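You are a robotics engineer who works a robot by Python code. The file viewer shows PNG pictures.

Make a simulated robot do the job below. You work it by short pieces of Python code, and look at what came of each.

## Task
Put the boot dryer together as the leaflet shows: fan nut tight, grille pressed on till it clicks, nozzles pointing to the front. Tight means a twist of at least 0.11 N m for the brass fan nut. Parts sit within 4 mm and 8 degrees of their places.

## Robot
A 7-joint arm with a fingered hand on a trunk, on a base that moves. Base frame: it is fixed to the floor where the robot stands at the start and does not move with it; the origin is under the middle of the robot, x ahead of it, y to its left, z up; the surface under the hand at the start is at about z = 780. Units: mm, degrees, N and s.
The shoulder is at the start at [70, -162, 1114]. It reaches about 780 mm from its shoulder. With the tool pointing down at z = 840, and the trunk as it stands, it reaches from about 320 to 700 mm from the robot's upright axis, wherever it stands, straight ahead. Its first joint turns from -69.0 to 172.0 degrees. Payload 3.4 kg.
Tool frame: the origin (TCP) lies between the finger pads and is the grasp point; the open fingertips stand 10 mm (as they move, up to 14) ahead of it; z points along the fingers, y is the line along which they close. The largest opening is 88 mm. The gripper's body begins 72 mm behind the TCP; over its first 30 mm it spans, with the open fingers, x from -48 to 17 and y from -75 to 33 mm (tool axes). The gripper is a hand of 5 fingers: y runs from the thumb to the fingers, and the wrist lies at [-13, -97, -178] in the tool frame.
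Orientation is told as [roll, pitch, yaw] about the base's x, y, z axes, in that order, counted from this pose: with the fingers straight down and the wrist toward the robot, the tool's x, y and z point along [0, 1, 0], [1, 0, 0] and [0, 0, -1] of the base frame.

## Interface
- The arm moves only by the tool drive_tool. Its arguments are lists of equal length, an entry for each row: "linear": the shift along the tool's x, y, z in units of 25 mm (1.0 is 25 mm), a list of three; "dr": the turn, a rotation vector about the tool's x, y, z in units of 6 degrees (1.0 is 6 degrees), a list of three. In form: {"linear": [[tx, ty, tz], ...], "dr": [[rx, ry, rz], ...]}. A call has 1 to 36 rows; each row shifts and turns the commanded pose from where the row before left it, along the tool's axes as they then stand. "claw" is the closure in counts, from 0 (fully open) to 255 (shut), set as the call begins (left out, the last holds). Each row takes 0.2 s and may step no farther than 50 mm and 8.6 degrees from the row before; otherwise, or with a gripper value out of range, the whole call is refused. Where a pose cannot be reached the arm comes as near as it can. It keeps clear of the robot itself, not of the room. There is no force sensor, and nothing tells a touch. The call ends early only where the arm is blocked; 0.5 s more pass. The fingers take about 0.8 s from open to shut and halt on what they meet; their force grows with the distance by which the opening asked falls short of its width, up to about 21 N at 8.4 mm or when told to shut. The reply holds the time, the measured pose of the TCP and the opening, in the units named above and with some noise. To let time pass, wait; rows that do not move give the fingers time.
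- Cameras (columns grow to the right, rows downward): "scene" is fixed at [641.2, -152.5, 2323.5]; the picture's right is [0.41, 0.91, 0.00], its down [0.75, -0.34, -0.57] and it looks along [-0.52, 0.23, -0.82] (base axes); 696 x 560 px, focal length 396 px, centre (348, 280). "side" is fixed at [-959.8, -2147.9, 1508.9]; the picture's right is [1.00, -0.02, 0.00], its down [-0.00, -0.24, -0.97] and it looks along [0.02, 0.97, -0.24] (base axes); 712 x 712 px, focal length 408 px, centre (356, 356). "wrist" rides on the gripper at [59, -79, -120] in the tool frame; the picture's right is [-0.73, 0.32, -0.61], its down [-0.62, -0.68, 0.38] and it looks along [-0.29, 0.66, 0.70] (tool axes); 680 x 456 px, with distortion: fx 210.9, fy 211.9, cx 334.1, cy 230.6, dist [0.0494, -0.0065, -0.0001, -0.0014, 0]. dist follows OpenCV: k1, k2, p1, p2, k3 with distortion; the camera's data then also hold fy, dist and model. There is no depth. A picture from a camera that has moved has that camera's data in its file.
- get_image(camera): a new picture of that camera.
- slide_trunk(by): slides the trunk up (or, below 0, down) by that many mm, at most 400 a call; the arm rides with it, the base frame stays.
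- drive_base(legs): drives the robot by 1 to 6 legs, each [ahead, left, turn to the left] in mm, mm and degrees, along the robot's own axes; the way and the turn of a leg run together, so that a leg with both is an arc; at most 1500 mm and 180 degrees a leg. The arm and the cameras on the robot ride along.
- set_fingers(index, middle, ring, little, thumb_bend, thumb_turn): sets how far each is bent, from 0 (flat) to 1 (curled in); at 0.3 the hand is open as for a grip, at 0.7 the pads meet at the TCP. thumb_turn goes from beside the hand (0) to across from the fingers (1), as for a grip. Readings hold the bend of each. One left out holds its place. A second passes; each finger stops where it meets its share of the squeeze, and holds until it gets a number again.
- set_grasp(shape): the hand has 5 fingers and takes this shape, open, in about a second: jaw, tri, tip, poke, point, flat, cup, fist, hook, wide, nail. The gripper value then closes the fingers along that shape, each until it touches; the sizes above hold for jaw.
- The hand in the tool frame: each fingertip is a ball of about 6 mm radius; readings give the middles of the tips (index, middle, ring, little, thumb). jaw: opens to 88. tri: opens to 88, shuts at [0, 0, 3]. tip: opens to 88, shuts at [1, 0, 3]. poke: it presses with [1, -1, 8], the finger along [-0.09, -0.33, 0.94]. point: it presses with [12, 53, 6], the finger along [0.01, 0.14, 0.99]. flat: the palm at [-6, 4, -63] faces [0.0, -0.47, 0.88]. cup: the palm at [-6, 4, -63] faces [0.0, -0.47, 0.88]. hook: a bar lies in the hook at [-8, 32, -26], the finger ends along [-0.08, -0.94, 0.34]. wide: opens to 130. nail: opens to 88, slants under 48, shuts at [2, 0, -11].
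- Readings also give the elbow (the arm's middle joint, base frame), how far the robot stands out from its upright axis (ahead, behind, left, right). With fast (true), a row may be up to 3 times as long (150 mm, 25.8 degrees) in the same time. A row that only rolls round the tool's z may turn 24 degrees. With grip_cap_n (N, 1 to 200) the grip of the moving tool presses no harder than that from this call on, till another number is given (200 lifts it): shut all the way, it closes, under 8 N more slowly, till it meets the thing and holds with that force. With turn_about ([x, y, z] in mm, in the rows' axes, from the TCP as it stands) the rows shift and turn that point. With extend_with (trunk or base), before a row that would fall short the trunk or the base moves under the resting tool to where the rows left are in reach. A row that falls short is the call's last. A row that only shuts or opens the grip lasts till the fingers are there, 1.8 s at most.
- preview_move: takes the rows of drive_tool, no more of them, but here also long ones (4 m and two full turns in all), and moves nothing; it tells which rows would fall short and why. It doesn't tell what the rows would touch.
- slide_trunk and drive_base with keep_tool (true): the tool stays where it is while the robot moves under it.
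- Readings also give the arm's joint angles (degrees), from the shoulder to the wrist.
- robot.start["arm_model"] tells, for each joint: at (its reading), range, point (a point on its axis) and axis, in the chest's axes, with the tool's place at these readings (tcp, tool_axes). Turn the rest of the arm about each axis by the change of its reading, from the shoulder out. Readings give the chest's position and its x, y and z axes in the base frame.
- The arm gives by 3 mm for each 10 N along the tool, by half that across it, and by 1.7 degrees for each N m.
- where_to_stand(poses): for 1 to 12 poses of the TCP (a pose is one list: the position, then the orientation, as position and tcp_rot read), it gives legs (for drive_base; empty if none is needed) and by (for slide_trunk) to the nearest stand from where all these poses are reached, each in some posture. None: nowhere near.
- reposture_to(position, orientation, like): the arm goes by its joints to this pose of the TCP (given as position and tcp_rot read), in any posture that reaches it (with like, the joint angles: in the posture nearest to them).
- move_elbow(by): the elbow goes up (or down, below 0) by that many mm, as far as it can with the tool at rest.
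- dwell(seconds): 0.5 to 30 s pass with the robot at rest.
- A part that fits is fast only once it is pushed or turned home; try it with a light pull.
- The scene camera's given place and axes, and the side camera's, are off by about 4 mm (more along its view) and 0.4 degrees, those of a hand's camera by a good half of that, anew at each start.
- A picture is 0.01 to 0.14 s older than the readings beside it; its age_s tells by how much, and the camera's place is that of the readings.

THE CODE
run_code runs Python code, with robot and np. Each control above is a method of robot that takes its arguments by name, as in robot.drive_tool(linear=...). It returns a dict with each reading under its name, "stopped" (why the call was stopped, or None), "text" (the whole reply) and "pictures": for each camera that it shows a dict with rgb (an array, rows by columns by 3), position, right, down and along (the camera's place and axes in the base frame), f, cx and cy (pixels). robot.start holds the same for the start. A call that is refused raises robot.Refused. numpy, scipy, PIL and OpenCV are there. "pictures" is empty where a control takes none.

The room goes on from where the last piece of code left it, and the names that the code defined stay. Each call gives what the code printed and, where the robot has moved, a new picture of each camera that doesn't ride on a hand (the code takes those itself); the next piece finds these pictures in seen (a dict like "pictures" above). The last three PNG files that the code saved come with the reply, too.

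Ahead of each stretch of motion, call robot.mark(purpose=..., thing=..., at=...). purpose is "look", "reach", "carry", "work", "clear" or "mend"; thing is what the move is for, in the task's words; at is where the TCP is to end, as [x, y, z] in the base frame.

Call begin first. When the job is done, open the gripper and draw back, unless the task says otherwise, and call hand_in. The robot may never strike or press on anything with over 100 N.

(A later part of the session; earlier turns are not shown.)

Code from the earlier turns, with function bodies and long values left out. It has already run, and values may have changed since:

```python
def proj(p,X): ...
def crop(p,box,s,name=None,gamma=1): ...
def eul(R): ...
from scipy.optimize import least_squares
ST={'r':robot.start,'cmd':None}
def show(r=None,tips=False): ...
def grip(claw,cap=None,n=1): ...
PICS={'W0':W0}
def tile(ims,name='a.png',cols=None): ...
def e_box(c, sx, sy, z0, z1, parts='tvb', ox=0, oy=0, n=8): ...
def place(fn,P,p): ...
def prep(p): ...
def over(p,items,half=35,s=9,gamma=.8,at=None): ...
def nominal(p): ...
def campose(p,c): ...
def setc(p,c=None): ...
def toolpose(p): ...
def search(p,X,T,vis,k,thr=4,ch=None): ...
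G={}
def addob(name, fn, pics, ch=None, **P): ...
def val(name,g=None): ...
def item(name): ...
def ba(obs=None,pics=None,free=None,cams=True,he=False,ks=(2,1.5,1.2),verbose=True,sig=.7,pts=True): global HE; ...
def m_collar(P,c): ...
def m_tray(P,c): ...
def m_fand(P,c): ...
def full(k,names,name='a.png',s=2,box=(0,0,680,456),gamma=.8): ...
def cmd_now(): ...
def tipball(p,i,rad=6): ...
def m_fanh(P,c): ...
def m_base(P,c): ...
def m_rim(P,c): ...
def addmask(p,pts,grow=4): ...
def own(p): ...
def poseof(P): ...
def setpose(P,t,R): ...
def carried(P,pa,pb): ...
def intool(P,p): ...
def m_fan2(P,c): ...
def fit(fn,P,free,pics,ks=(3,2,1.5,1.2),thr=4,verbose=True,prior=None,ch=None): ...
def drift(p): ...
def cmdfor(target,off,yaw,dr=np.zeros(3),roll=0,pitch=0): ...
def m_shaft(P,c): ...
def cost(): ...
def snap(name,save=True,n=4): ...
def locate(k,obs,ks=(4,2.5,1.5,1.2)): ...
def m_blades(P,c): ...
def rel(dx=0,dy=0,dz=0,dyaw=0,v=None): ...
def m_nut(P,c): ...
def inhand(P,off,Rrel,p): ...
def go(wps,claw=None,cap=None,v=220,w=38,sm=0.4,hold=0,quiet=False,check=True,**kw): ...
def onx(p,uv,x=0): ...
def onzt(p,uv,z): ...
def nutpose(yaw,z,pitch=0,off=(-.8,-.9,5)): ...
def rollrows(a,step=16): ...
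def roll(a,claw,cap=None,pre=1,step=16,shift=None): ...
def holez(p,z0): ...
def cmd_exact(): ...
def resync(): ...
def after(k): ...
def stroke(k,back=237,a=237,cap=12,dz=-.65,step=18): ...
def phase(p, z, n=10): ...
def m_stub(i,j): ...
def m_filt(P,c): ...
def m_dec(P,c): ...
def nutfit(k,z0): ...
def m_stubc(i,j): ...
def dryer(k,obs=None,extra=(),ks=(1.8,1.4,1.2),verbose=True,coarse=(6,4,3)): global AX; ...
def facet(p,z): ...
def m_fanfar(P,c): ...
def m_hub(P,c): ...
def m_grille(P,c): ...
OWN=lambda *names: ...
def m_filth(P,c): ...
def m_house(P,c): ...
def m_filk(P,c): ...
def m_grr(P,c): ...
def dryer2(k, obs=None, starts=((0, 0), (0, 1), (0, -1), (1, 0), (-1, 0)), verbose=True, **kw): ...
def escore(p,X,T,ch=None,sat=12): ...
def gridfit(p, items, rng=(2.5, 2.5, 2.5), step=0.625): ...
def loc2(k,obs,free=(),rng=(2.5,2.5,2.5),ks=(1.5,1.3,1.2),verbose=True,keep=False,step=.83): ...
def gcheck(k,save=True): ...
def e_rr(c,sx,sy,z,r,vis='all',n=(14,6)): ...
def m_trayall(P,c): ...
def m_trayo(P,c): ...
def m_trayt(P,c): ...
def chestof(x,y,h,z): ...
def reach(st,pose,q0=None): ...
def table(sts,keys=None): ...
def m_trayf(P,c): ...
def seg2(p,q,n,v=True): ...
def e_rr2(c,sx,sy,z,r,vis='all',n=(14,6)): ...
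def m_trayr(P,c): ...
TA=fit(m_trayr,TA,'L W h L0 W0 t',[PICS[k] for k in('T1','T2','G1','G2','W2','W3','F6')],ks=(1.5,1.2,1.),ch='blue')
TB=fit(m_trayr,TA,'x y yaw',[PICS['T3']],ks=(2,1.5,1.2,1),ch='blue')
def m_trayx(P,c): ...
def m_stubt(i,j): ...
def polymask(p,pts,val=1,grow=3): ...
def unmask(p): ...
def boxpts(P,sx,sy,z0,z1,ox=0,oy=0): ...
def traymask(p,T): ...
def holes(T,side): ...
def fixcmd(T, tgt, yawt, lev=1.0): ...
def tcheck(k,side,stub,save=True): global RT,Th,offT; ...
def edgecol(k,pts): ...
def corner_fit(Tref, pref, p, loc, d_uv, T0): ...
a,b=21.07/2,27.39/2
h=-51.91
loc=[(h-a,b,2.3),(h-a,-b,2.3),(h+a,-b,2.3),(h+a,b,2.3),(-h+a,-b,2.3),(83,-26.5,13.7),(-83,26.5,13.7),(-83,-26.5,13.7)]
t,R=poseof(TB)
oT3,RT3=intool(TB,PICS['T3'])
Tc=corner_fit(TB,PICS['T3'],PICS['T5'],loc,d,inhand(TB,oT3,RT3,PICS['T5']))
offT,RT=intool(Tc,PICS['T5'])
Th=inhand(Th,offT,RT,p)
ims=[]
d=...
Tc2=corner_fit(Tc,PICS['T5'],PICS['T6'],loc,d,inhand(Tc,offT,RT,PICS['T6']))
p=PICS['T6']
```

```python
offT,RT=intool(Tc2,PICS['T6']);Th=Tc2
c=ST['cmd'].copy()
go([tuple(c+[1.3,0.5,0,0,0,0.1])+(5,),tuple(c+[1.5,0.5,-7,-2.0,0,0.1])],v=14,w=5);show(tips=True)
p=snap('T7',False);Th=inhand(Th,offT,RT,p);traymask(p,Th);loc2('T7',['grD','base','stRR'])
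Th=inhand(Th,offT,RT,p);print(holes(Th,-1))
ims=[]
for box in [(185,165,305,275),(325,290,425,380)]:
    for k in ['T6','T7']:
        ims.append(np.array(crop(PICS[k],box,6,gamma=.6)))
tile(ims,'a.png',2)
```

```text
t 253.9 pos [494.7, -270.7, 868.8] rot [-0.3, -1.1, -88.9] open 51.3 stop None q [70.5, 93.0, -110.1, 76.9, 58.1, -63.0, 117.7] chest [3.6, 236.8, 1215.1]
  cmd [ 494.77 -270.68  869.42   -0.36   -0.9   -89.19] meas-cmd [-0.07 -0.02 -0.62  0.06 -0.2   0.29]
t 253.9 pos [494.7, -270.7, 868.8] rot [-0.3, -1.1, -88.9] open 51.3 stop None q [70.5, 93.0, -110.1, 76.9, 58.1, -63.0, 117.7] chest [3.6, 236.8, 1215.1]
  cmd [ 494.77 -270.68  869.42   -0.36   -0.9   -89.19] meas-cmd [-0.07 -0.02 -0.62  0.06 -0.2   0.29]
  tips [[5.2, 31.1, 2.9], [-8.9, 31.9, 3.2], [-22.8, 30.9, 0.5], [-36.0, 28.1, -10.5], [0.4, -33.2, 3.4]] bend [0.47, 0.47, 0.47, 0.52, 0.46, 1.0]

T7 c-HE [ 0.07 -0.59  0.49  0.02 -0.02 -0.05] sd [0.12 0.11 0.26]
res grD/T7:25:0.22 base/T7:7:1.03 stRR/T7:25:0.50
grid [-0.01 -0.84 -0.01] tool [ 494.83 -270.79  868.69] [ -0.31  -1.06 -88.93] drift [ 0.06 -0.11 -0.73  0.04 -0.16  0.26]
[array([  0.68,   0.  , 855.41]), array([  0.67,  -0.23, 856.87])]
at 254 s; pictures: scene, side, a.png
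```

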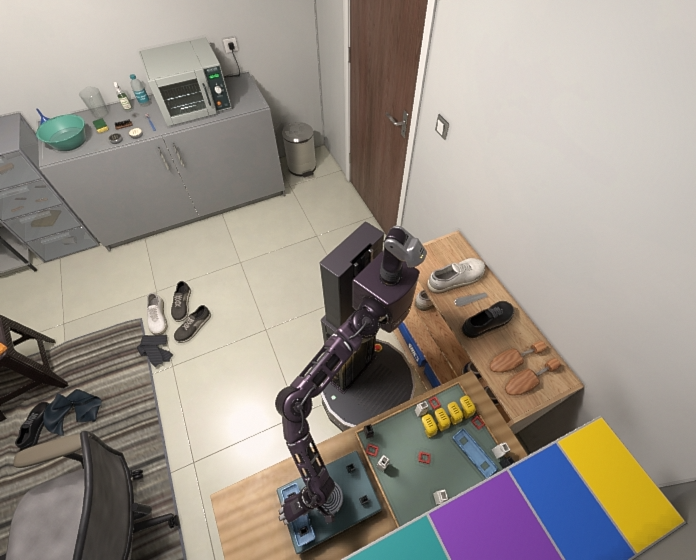

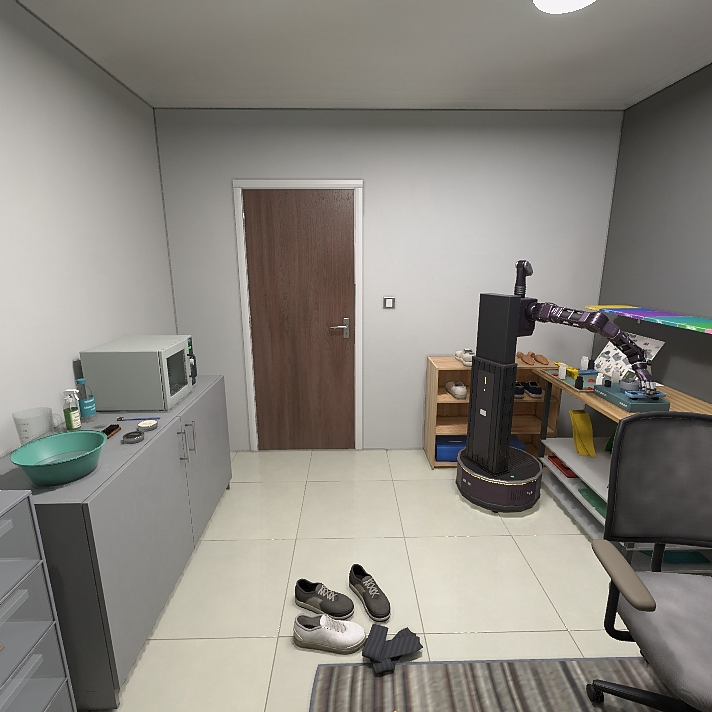

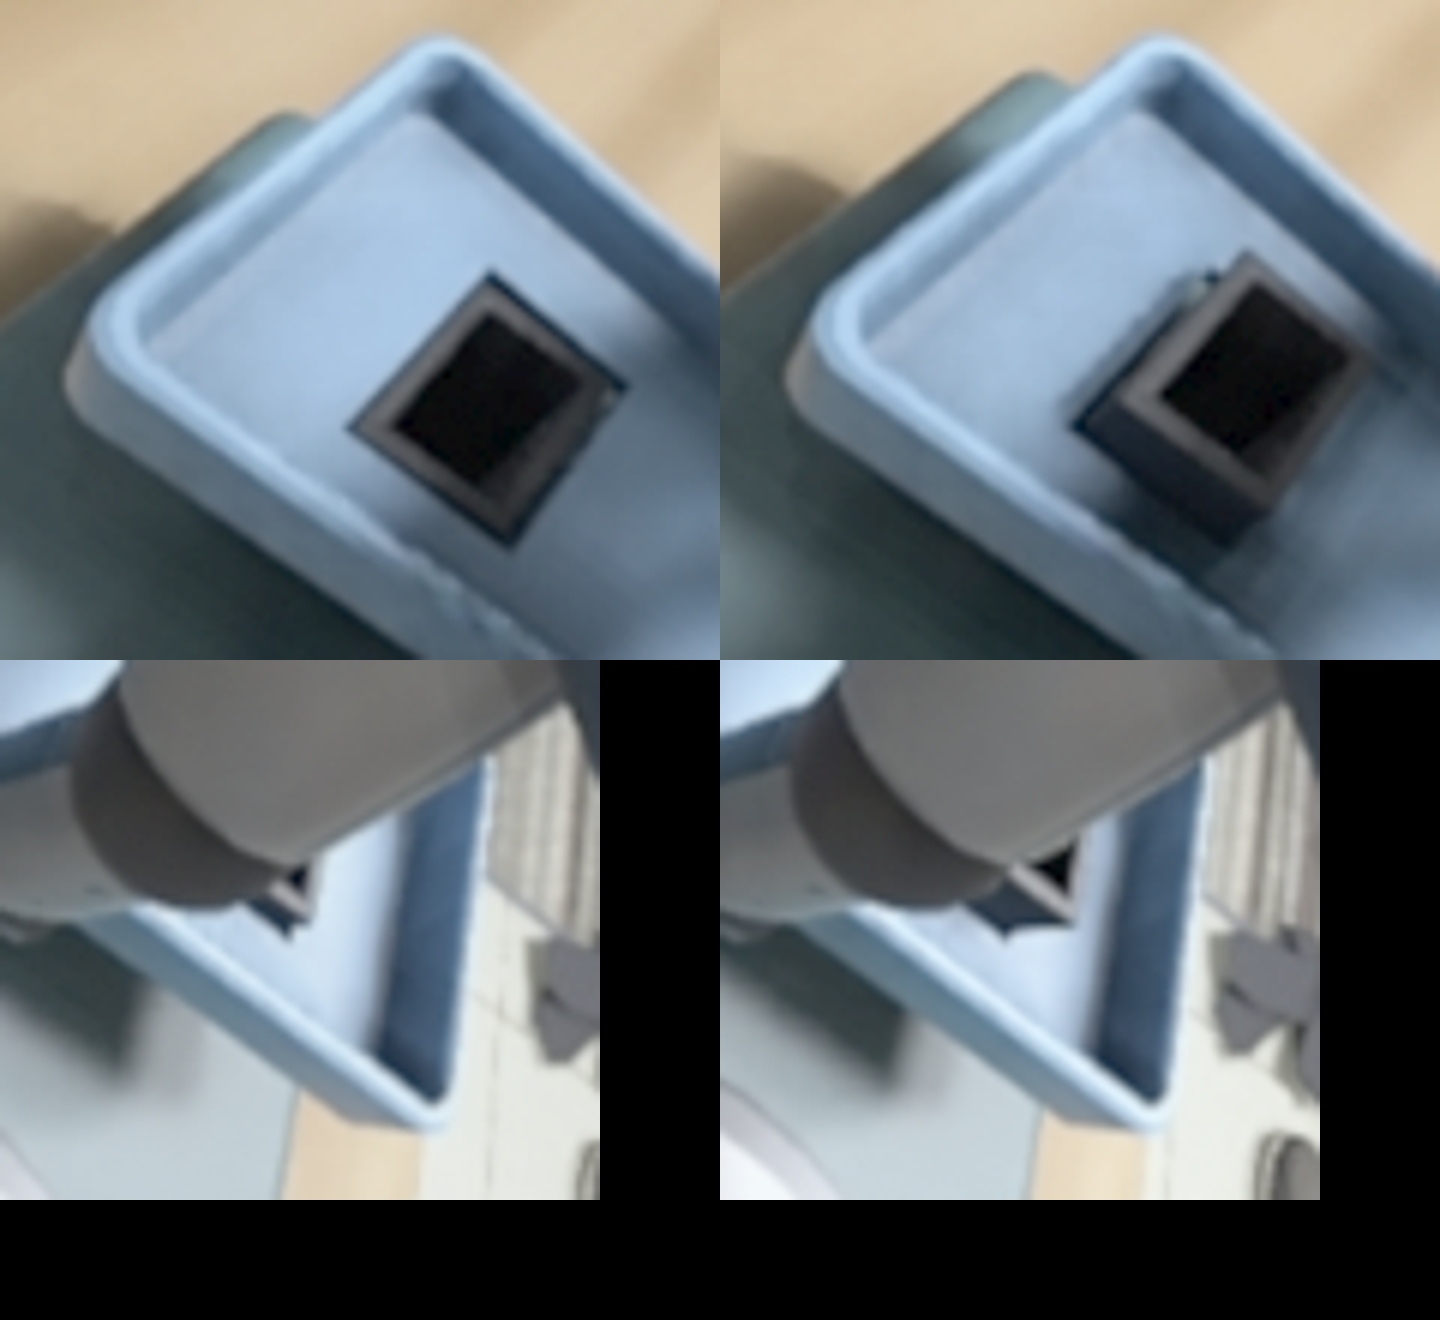

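```python
c=ST['cmd'].copy()
go([tuple(c+[-0.4,0,-20.0,-0.6,0,0])],v=35,w=5)
robot.mark(purpose='clear',thing='blue tray',at=[494,-270,935])
grip(72,n=1)
p=snap('T8');TR_={**Th,'x':G['d.x'],'y':G['d.y']-104.75,'z':835.8,'rx':0,'ry':0,'yaw':180}
traymask(p,TR_);loc2('T8',['grD','base','stRR']);unmask(p)
Q=fit(m_trayr,TR_,'x y z yaw rx ry',[p],ks=(3,2,1.5,1.2,1),prior=dict(x=.2,y=.2,z=.2));print(holes(Q,-1))
full('T8',['grD','base','sRR',(m_trayr,TR_)],'a.png')
```

```text
t 255.1 pos [496.2, -270.7, 849.9] rot [-0.9, -0.7, -88.8] open 51.3 stop None q [68.2, 90.1, -112.0, 73.5, 60.0, -59.6, 118.7] chest [3.6, 236.8, 1215.1]
  cmd [ 494.37 -270.68  849.42   -0.96   -0.9   -89.19] meas-cmd [ 1.83 -0.02  0.48  0.06  0.2   0.39]
t 256.3 pos [496.4, -270.7, 850.3] rot [-0.9, -0.7, -88.8] open 63.0 stop None q [68.2, 90.1, -112.0, 73.5, 60.0, -59.6, 118.7] chest [3.5, 236.8, 1215.1]
  cmd [ 494.37 -270.68  849.42   -0.96   -0.9   -89.19] meas-cmd [ 2.03 -0.02  0.88  0.06  0.2   0.39]
  tips [[5.4, 37.0, 3.0], [-8.4, 38.2, 2.8], [-22.6, 38.4, -0.2], [-35.5, 36.8, -12.0], [-1.5, -38.4, 2.7]] bend [0.42, 0.41, 0.41, 0.43, 0.41, 0.99]

T8 c-HE [-0.71 -0.12  0.62 -0.02 -0.01  0.01] sd [0.12 0.1  0.21]
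res grD/T8:24:0.39 base/T8:9:0.40 stRR/T8:7:0.25
grid [ 0.82 -0.01  0.82] tool [ 495.5  -271.01  850.43] [ -0.86  -0.74 -88.94] drift [ 1.14 -0.33  1.01  0.09  0.16  0.24]
x=492.85(0.09) y=-270.71(0.27) z=835.13(0.38) yaw=180.46(0.18) rx=-0.82(0.62) ry=0.19(0.34) | n 86 res 0.29
[array([  0.7 ,  -1.38, 835.31]), array([  0.7 ,  -0.54, 834.95])]
at 256 s; pictures: scene, side, w.png, a.png
```

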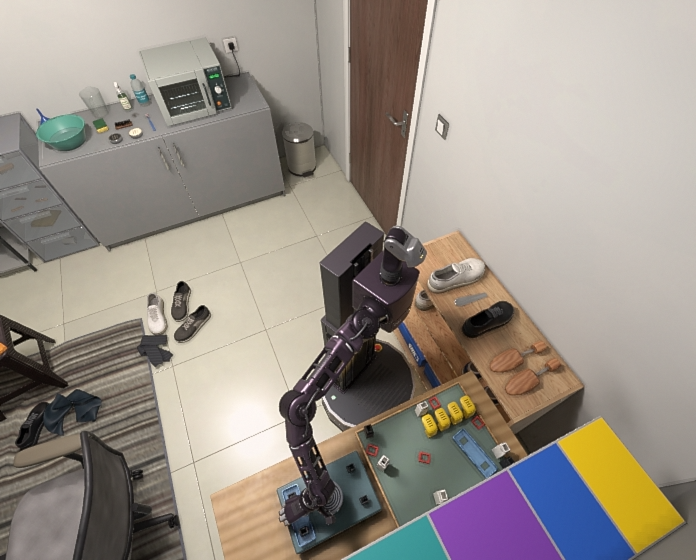

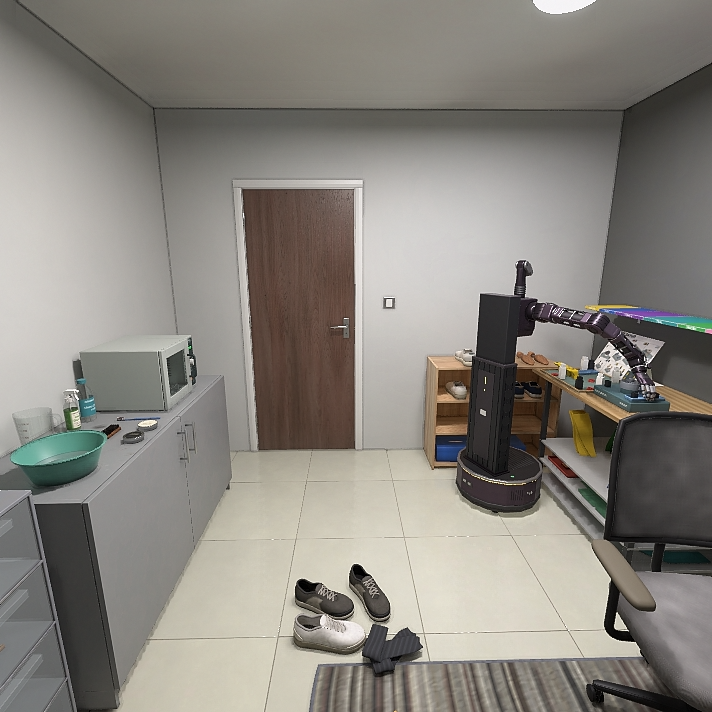

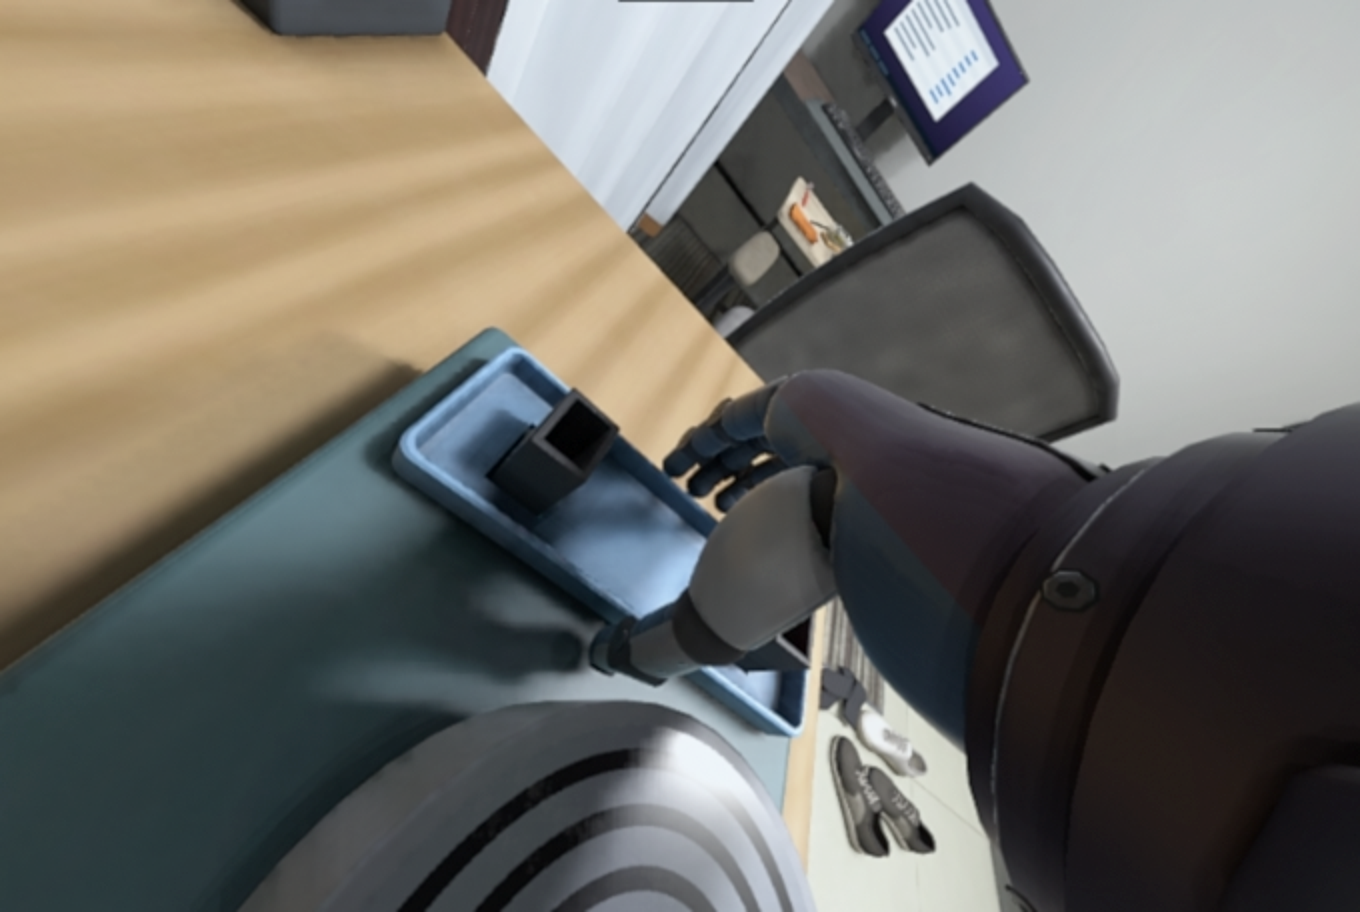

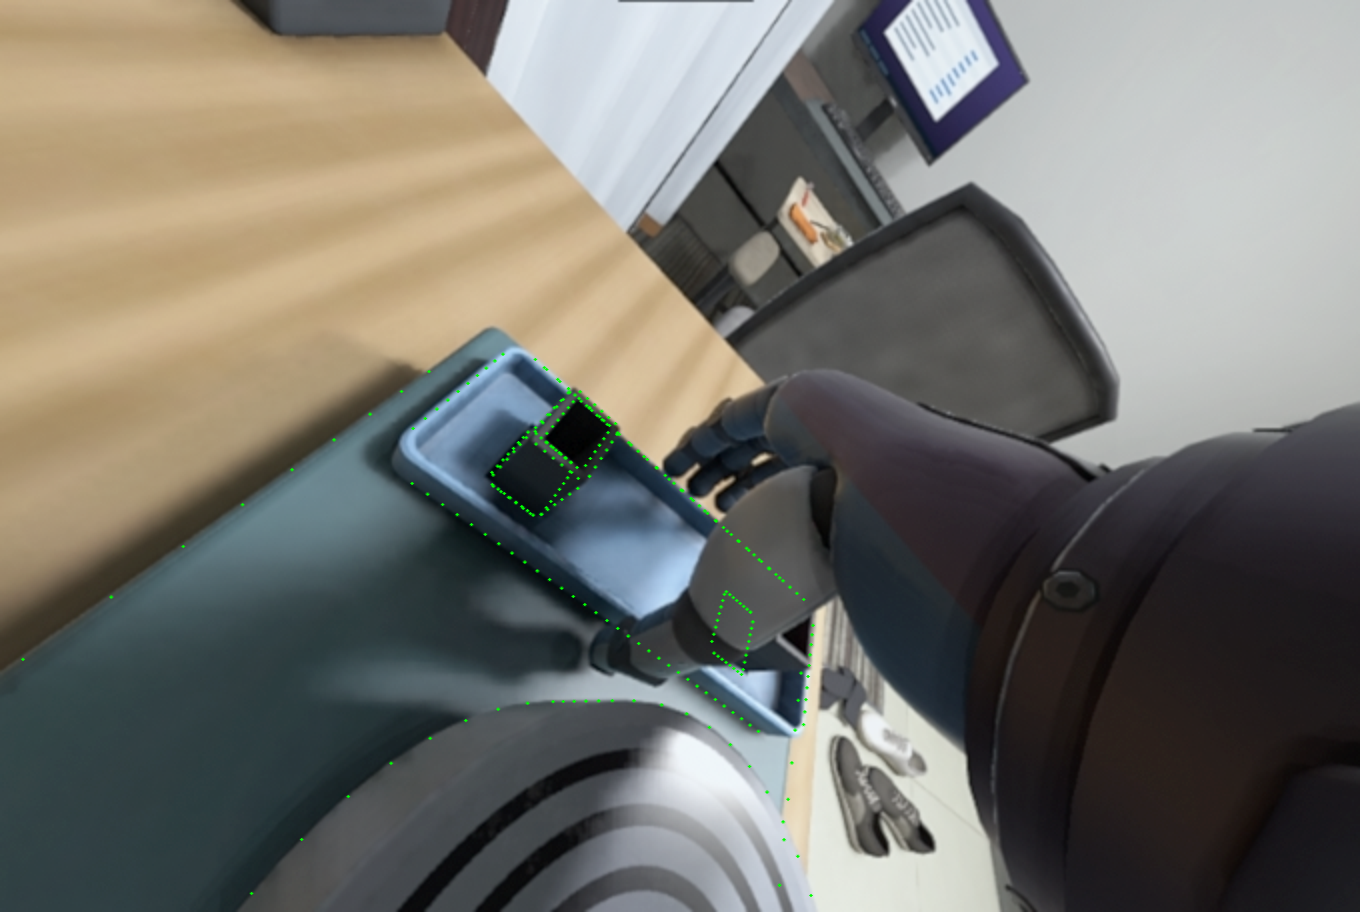

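```python
TRAYR=dict(TR_)
def m_tub(P,c): return e_box(c,P['sx'],P['sy'],0,P['h'],'bs')+e_box(c,P['tx'],P['ty'],P['h'],P['H'],'tsb',n=6)+e_box(c,P['ix'],P['iy'],0,P['H'],'t',n=6)+e_box(c,P['sx'],P['sy'],0,P['h'],'F')
TU=dict(z=787.52,sx=27,sy=32,h=75,tx=19.4,ty=25.4,H=93,ix=14,iy=20)
TP=dict(W1=dict(TU,x=363,y=266,yaw=0),W2=dict(TU,x=473,y=50,yaw=32),W3=dict(TU,x=640,y=180,yaw=-12),W4=dict(TU,x=604,y=451,yaw=0),K1=dict(TU,x=350,y=50,yaw=0,h=57,H=75),K2=dict(TU,x=650,y=450,yaw=0,h=57,H=75))
def visible(P,k):
    p=PICS[k]
    if 'Rn' not in p: return 0
    prep(p);u=proj(p,boxpts(P,P['sx'],P['sy'],0,P['H']))
    ok=(u[:,0]>2)&(u[:,0]<677)&(u[:,1]>2)&(u[:,1]<453)
    if not ok.all(): return 0
    ui=u.round().astype(int);m=p.get('m0',p['m'])
    if m[ui[:,1],ui[:,0]].any(): return 0
    return float(np.ptp(u,axis=0).max())
VIS={}
for n,P in TP.items():
    v=sorted([(visible(P,k),k) for k in PICS if isinstance(PICS[k],dict) and 'c' in PICS[k]],reverse=True);VIS[n]=[(k,int(s)) for s,k in v if s>0];print(n,VIS[n][:14])
ims=[]
for n,ks in dict(W1=['F6','F7'],W3=['G1','G2'],W4=['T1','T2']).items():
    for k in ks: ims.append(over(PICS[k],[(m_tub,TP[n])],half=75,s=4))
tile(ims,'a.png',3)
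```

```text
W1 [('F7', 182), ('F1', 167), ('F4', 139), ('F6', 126), ('W24', 115), ('W0', 96), ('W19', 93), ('W1', 56), ('W34a', 46), ('W36a', 46), ('W35a', 46), ('W28', 45), ('W26', 44), ('W25', 43)]
W2 [('W7', 174), ('F5', 129), ('W37a', 97), ('W41', 97), ('W40', 96), ('W2', 87), ('W0', 43)]
W3 [('G2', 148), ('W4', 127), ('G1', 124), ('W3', 106), ('W2', 63), ('W19', 60), ('W41', 60), ('W37a', 60), ('W40', 60), ('W0', 42)]
W4 [('F4', 84), ('T1', 83), ('F6', 82), ('W0', 82), ('W20', 70), ('W22', 62), ('W23', 62), ('W1', 62), ('W21', 58), ('W28', 40)]
K1 [('W28', 55), ('W34a', 51), ('W36a', 51), ('W35a', 51), ('W0', 51), ('W26', 50), ('W25', 49)]
K2 [('F3', 72), ('F7', 70), ('F1', 66), ('W0', 63), ('F4', 61), ('F6', 60), ('T1', 59), ('W22', 50), ('W23', 50), ('W1', 49), ('W20', 49), ('W37a', 49), ('W40', 49), ('W41', 49)]
at 256 s; pictures: a.png
```

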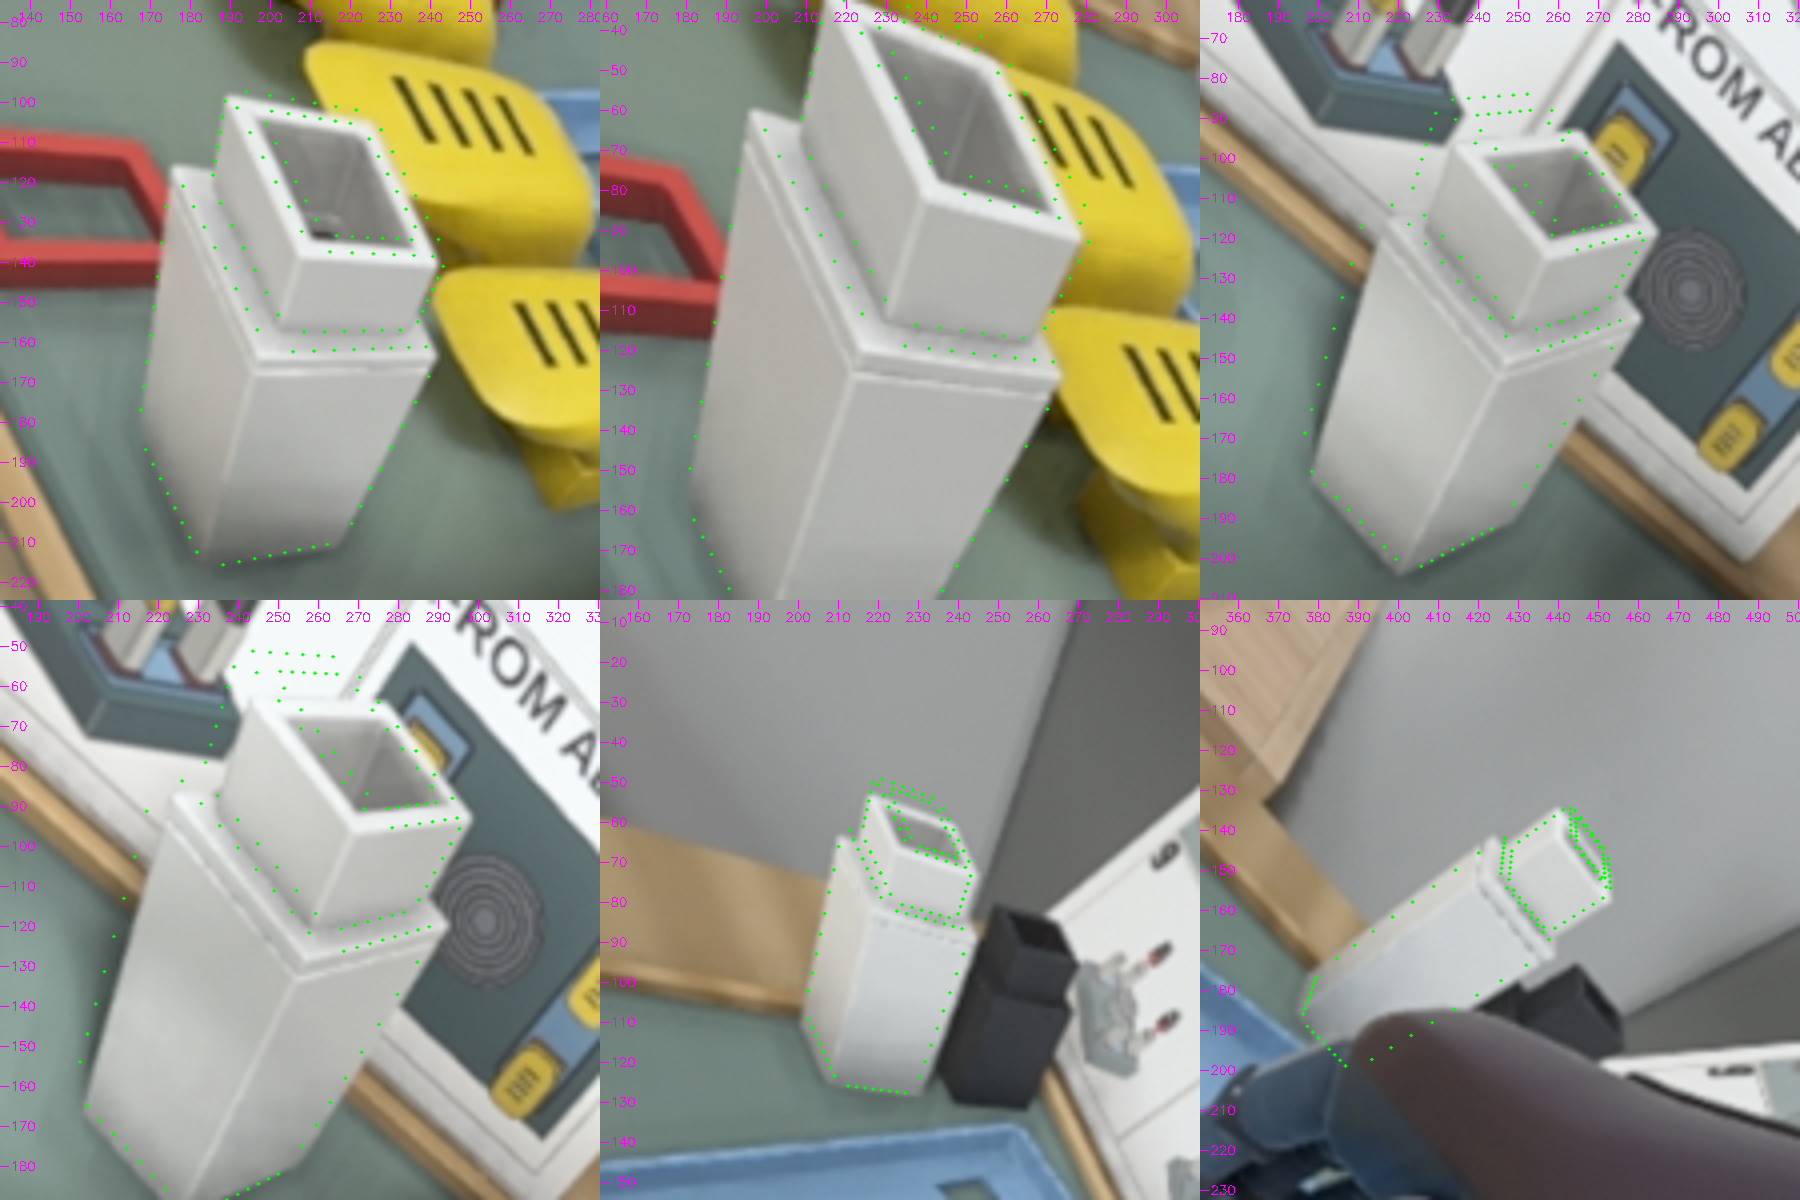

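```python
for k in PICS:
    if isinstance(PICS[k],dict) and 'm0' in PICS[k]: unmask(PICS[k])
pk=[PICS[k] for k in['F7','F6','F1','F4','W0','W19']]
W1=fit(m_tub,TP['W1'],'x y yaw',pk,ks=(4,3,2))
W1=fit(m_tub,W1,'x y yaw sx sy h tx ty H ix iy',pk,ks=(3,2,1.5,1.2,1))
for k in('sx','sy','h','tx','ty','H','ix','iy'): TU[k]=W1[k]
TP['W1']=W1
def scoreP(fn,P,pk,ch=None):
    s=0
    for p in pk:
        X,T,v=place(fn,P,p);s+=escore(p,X[v],T[v],ch)
    return s
def search_pose(fn,P,pk,yaws,rng=6,step=2,ch=None):
    best=[]
    for yw in yaws:
        b=None
        for dx in np.arange(-rng,rng+.1,step):
            for dy in np.arange(-rng,rng+.1,step):
                Q={**P,'x':P['x']+dx,'y':P['y']+dy,'yaw':yw};s=scoreP(fn,Q,pk,ch)
                if b is None or s>b[0]: b=(s,Q)
        best.append(b)
    best.sort(key=lambda a:-a[0]);print([(int(s),Q['yaw']) for s,Q in best[:5]]);return best[0][1]
USE=dict(W2=['W7','F5','W37a','W2','F13'],W3=['G1','G2','W4','W3','T1'],W4=['T1','F6','W0','W20','T2'])
for n in USE:
    pk=[PICS[k] for k in USE[n]];y0=TP[n]['yaw']
    Q=search_pose(m_tub,{**TP[n],**TU},pk,[y0+a+b for a in(0,90) for b in(-10,0,10)],rng=4)
    TP[n]=fit(m_tub,Q,'x y yaw',pk,ks=(3,2,1.5,1.2,1))
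ims=[]
for n,ks in dict(W1=['F6','F1'],W2=['W7','F5'],W3=['G1','T1'],W4=['T1','F6']).items():
    for k in ks: ims.append(over(PICS[k],[(m_tub,TP[n])],half=70,s=3))
tile(ims,'a.png',4)
```

```text
x=362.37(0.16) y=265.45(0.20) yaw=-3.61(0.83) | n 665 res 1.03
x=363.02(0.07) y=266.68(0.11) yaw=-3.45(0.28) sx=26.71(0.14) sy=33.73(0.22) h=72.65(0.13) tx=19.63(0.12) ty=25.35(0.18) H=91.10(0.12) ix=14.50(0.19) iy=20.73(0.21) | n 599 res 0.37
[(2469, 32), (2418, 22), (2240, 42), (2037, 122), (1997, 112)]
x=469.96(0.06) y=50.75(0.07) yaw=26.93(0.44) | n 471 res 0.49
[(2744, 78), (2588, 68), (2371, 88), (2131, -12), (2106, -22)]
x=640.96(0.07) y=177.50(0.07) yaw=75.94(0.46) | n 547 res 0.46
[(3063, 90), (2968, 80), (2905, 100), (2802, 10), (2711, 0)]
x=604.70(0.27) y=449.06(0.35) yaw=90.14(2.24) | n 472 res 0.74
at 256 s; pictures: a.png
```

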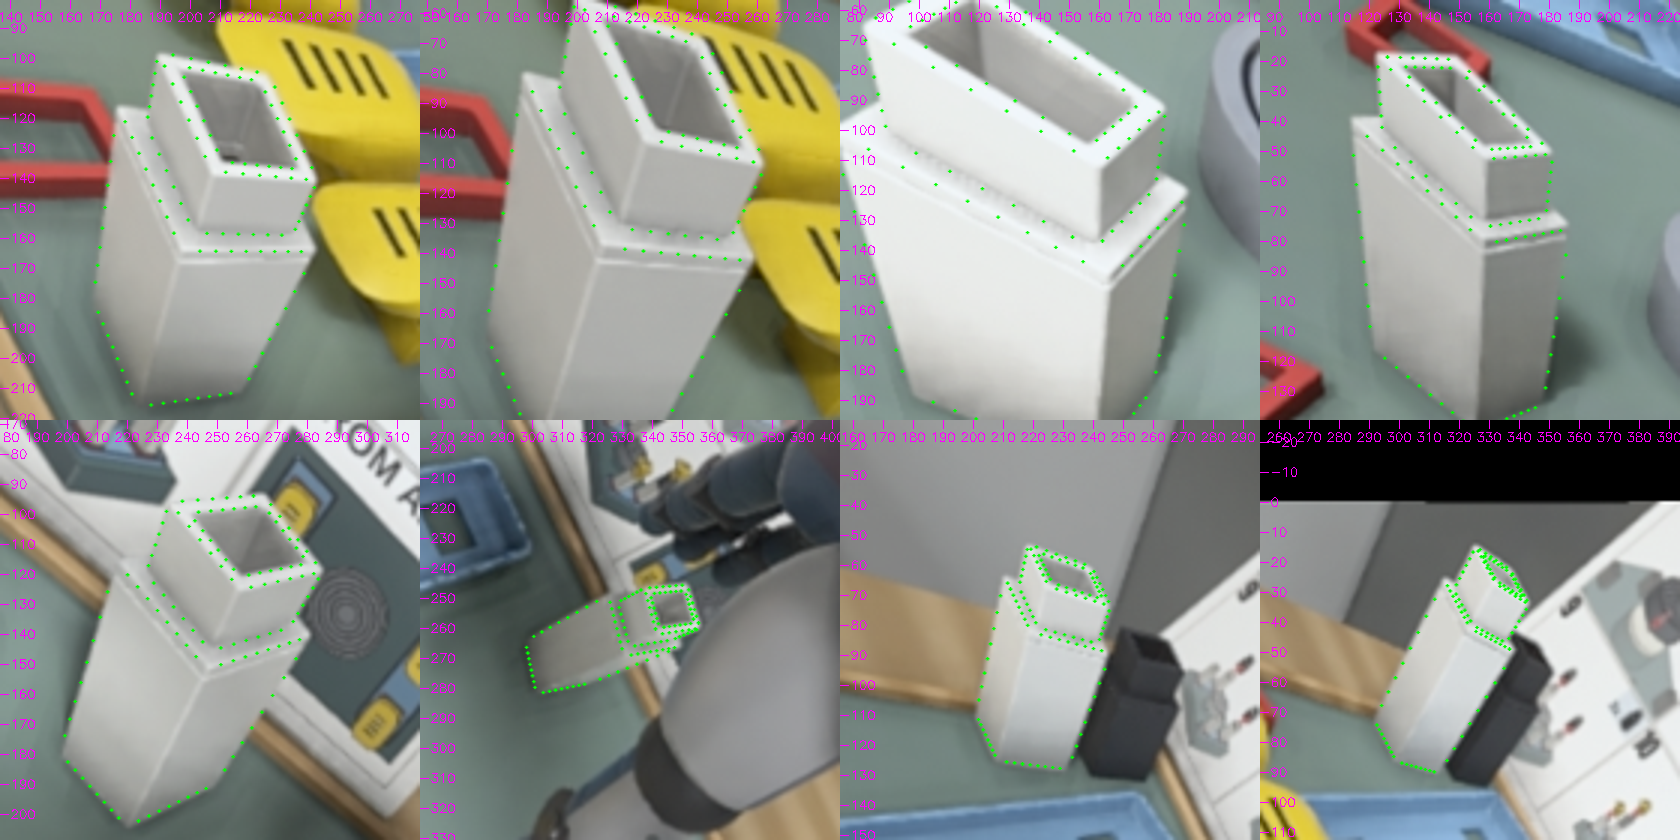

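```python
robot.mark(purpose='reach',thing='blue tray',at=[559,367,799])
c=ST['cmd']
wa=[(c[0],c[1],905,0,0,-89,150),(497,-240,938,0,0,-75),(530,0,940,0,0,0),(552,300,925,0,0,85),(558.5,366.3,870,0,0,101.8),(558.5,366.3,815,0,0,101.8,110)]
go(wa,claw=60,w=42);show(tips=True)
p=snap('U1');loc2('U1',['t2','cD','cB'],keep=True)
TA2={**TA,**{k:val('t2')[k] for k in('x','y','yaw')}}
a=fit(m_trayr,TA2,'x y yaw',[p],ks=(2,1.5,1.2,1),ch='blue')
full('U1',[(m_trayr,TA2),'cB','cD',(m_tub,TP['W4'])],'a.png')
```

```text
t 262.8 pos [559.4, 367.0, 815.3] rot [0.2, 0.1, 101.9] open 66.9 stop None q [62.4, 30.9, -84.0, 55.6, 111.7, -51.0, -69.8] chest [4.1, 239.0, 1216.7]
  cmd [558.5 366.3 815.    0.    0.  101.8] meas-cmd [0.9 0.7 0.3 0.2 0.1 0.1]
t 262.8 pos [559.4, 367.0, 815.3] rot [0.2, 0.1, 101.9] open 66.9 stop None q [62.4, 30.9, -84.0, 55.6, 111.7, -51.0, -69.8] chest [4.1, 239.0, 1216.7]
  cmd [558.5 366.3 815.    0.    0.  101.8] meas-cmd [0.9 0.7 0.3 0.2 0.1 0.1]
  tips [[5.6, 39.2, 3.3], [-9.2, 40.7, 2.5], [-23.7, 40.0, 0.1], [-36.1, 41.5, -12.1], [0.4, -39.3, 3.5]] bend [0.4, 0.39, 0.4, 0.4, 0.4, 0.98]

U1 c-HE [ 0.71 -0.1   0.12 -0.    0.    0.  ] sd [0.13 0.26 0.33]
res t2/U1:31:0.15 cD/U1:49:0.44
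grid [ 0.82 -0.01 -0.01] tool [558.72 366.92 815.04] [  0.18  -0.02 101.82] drift [ 0.22  0.62  0.04  0.18 -0.02  0.02]
x=570.72(0.06) y=369.35(0.10) yaw=11.83(0.11) | n 96 res 0.21
at 263 s; pictures: scene, side, w.png, a.png
```

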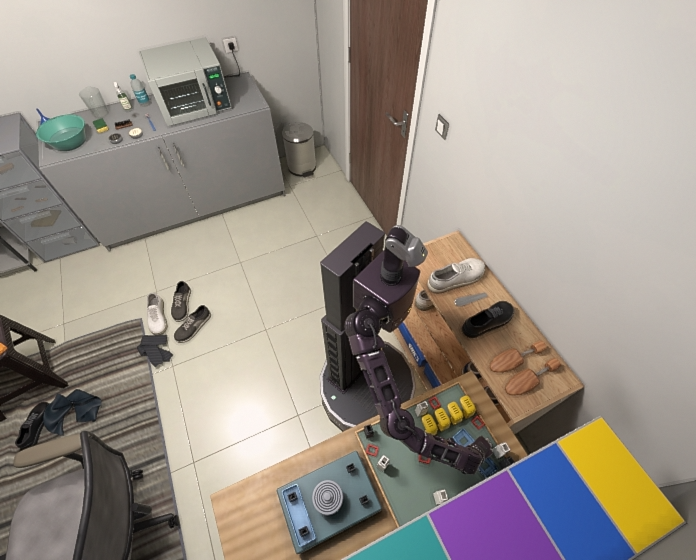

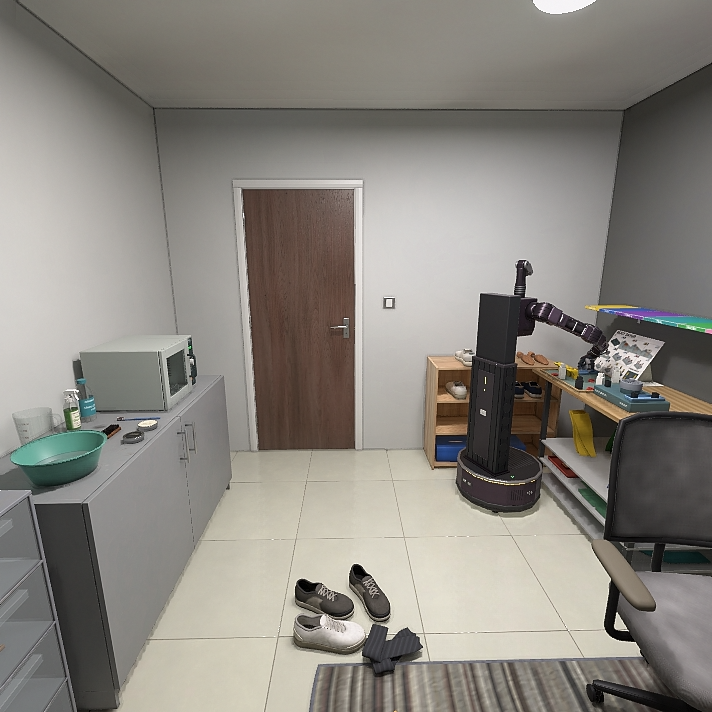

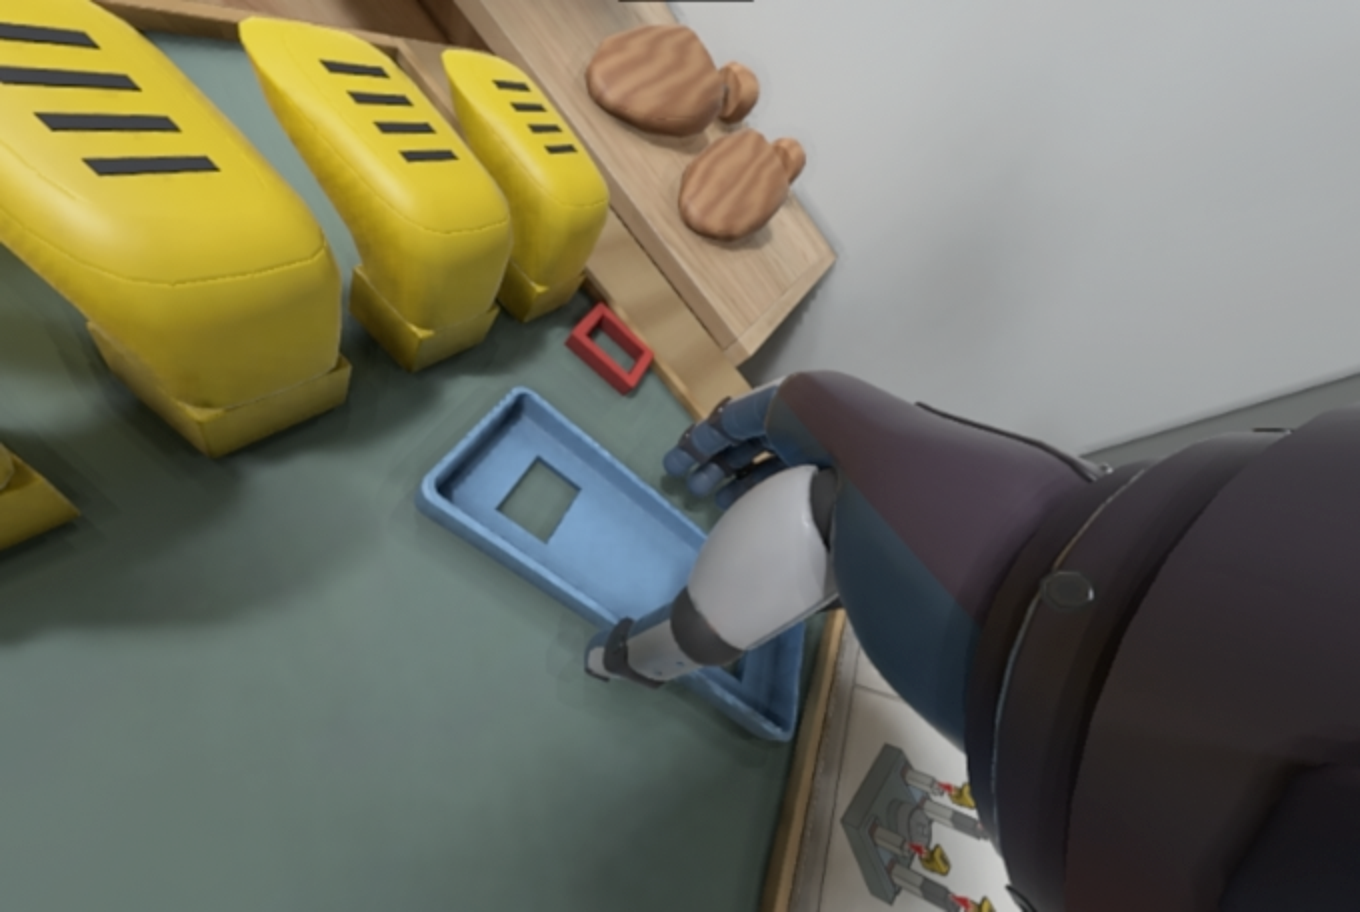

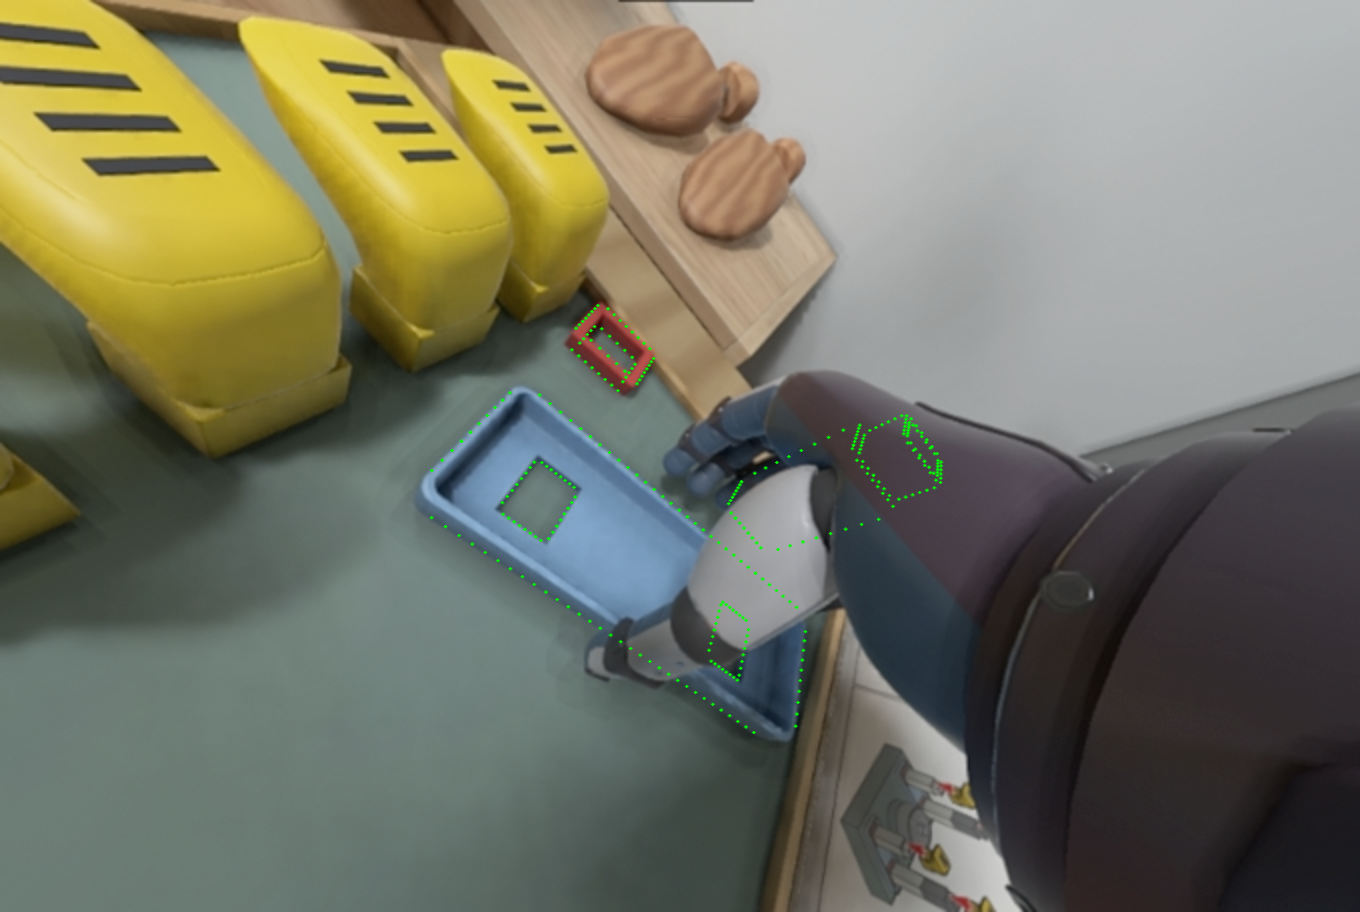

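```python
go([(563.4,367.4,798.5,0,0,101.8)],v=50)
grip(255,8,n=3)
p=snap('U2',False);loc2('U2',['cD'],keep=True)
TB2=fit(m_trayr,TA2,'x y yaw',[p],ks=(3,2,1.5,1.2,1),ch='blue')
offT,RT=intool(TB2,p);dyT=TB2['yaw']-eul(toolpose(p)[1])[2];print(offT,dyT)
tile([over(p,[(m_trayr,TB2)],half=120,s=4)],'a.png',1)
```

```text
t 263.8 pos [562.4, 370.3, 798.5] rot [0.2, 0.0, 101.9] open 66.9 stop None q [60.7, 27.8, -82.5, 49.2, 112.7, -51.8, -74.4] chest [4.2, 239.3, 1216.7]
  cmd [563.4 367.4 798.5   0.    0.  101.8] meas-cmd [-1.   2.9  0.   0.2  0.   0.1]
t 265.2 pos [562.6, 370.2, 799.0] rot [0.1, 0.1, 101.9] open 52.1 stop None q [60.8, 27.9, -82.6, 49.3, 112.6, -51.7, -74.2] chest [4.1, 239.3, 1216.7]
  cmd [563.4 367.4 798.5   0.    0.  101.8] meas-cmd [-0.8  2.8  0.5  0.1  0.1  0.1]
  tips [[5.1, 29.6, 2.9], [-9.9, 31.8, 3.1], [-23.2, 30.4, -0.5], [-36.1, 27.3, -10.7], [1.0, -34.8, 2.9]] bend [0.48, 0.47, 0.48, 0.53, 0.46, 0.99]

U2 c-HE [-0.25  0.11  0.54  0.01 -0.    0.  ] sd [0.17 0.52 0.41]
res cD/U2:48:0.35
grid [-0.01 -1.67  1.65] tool [562.77 369.91 798.75] [ -0.     0.06 101.82] drift [-0.63  2.51  0.25 -0.    0.06  0.02]
x=570.85(0.05) y=369.51(0.10) yaw=10.69(0.11) | n 93 res 0.20
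[-7.83 -2.04 11.23] -91.12693817646866
at 265 s; pictures: scene, side, a.png
```

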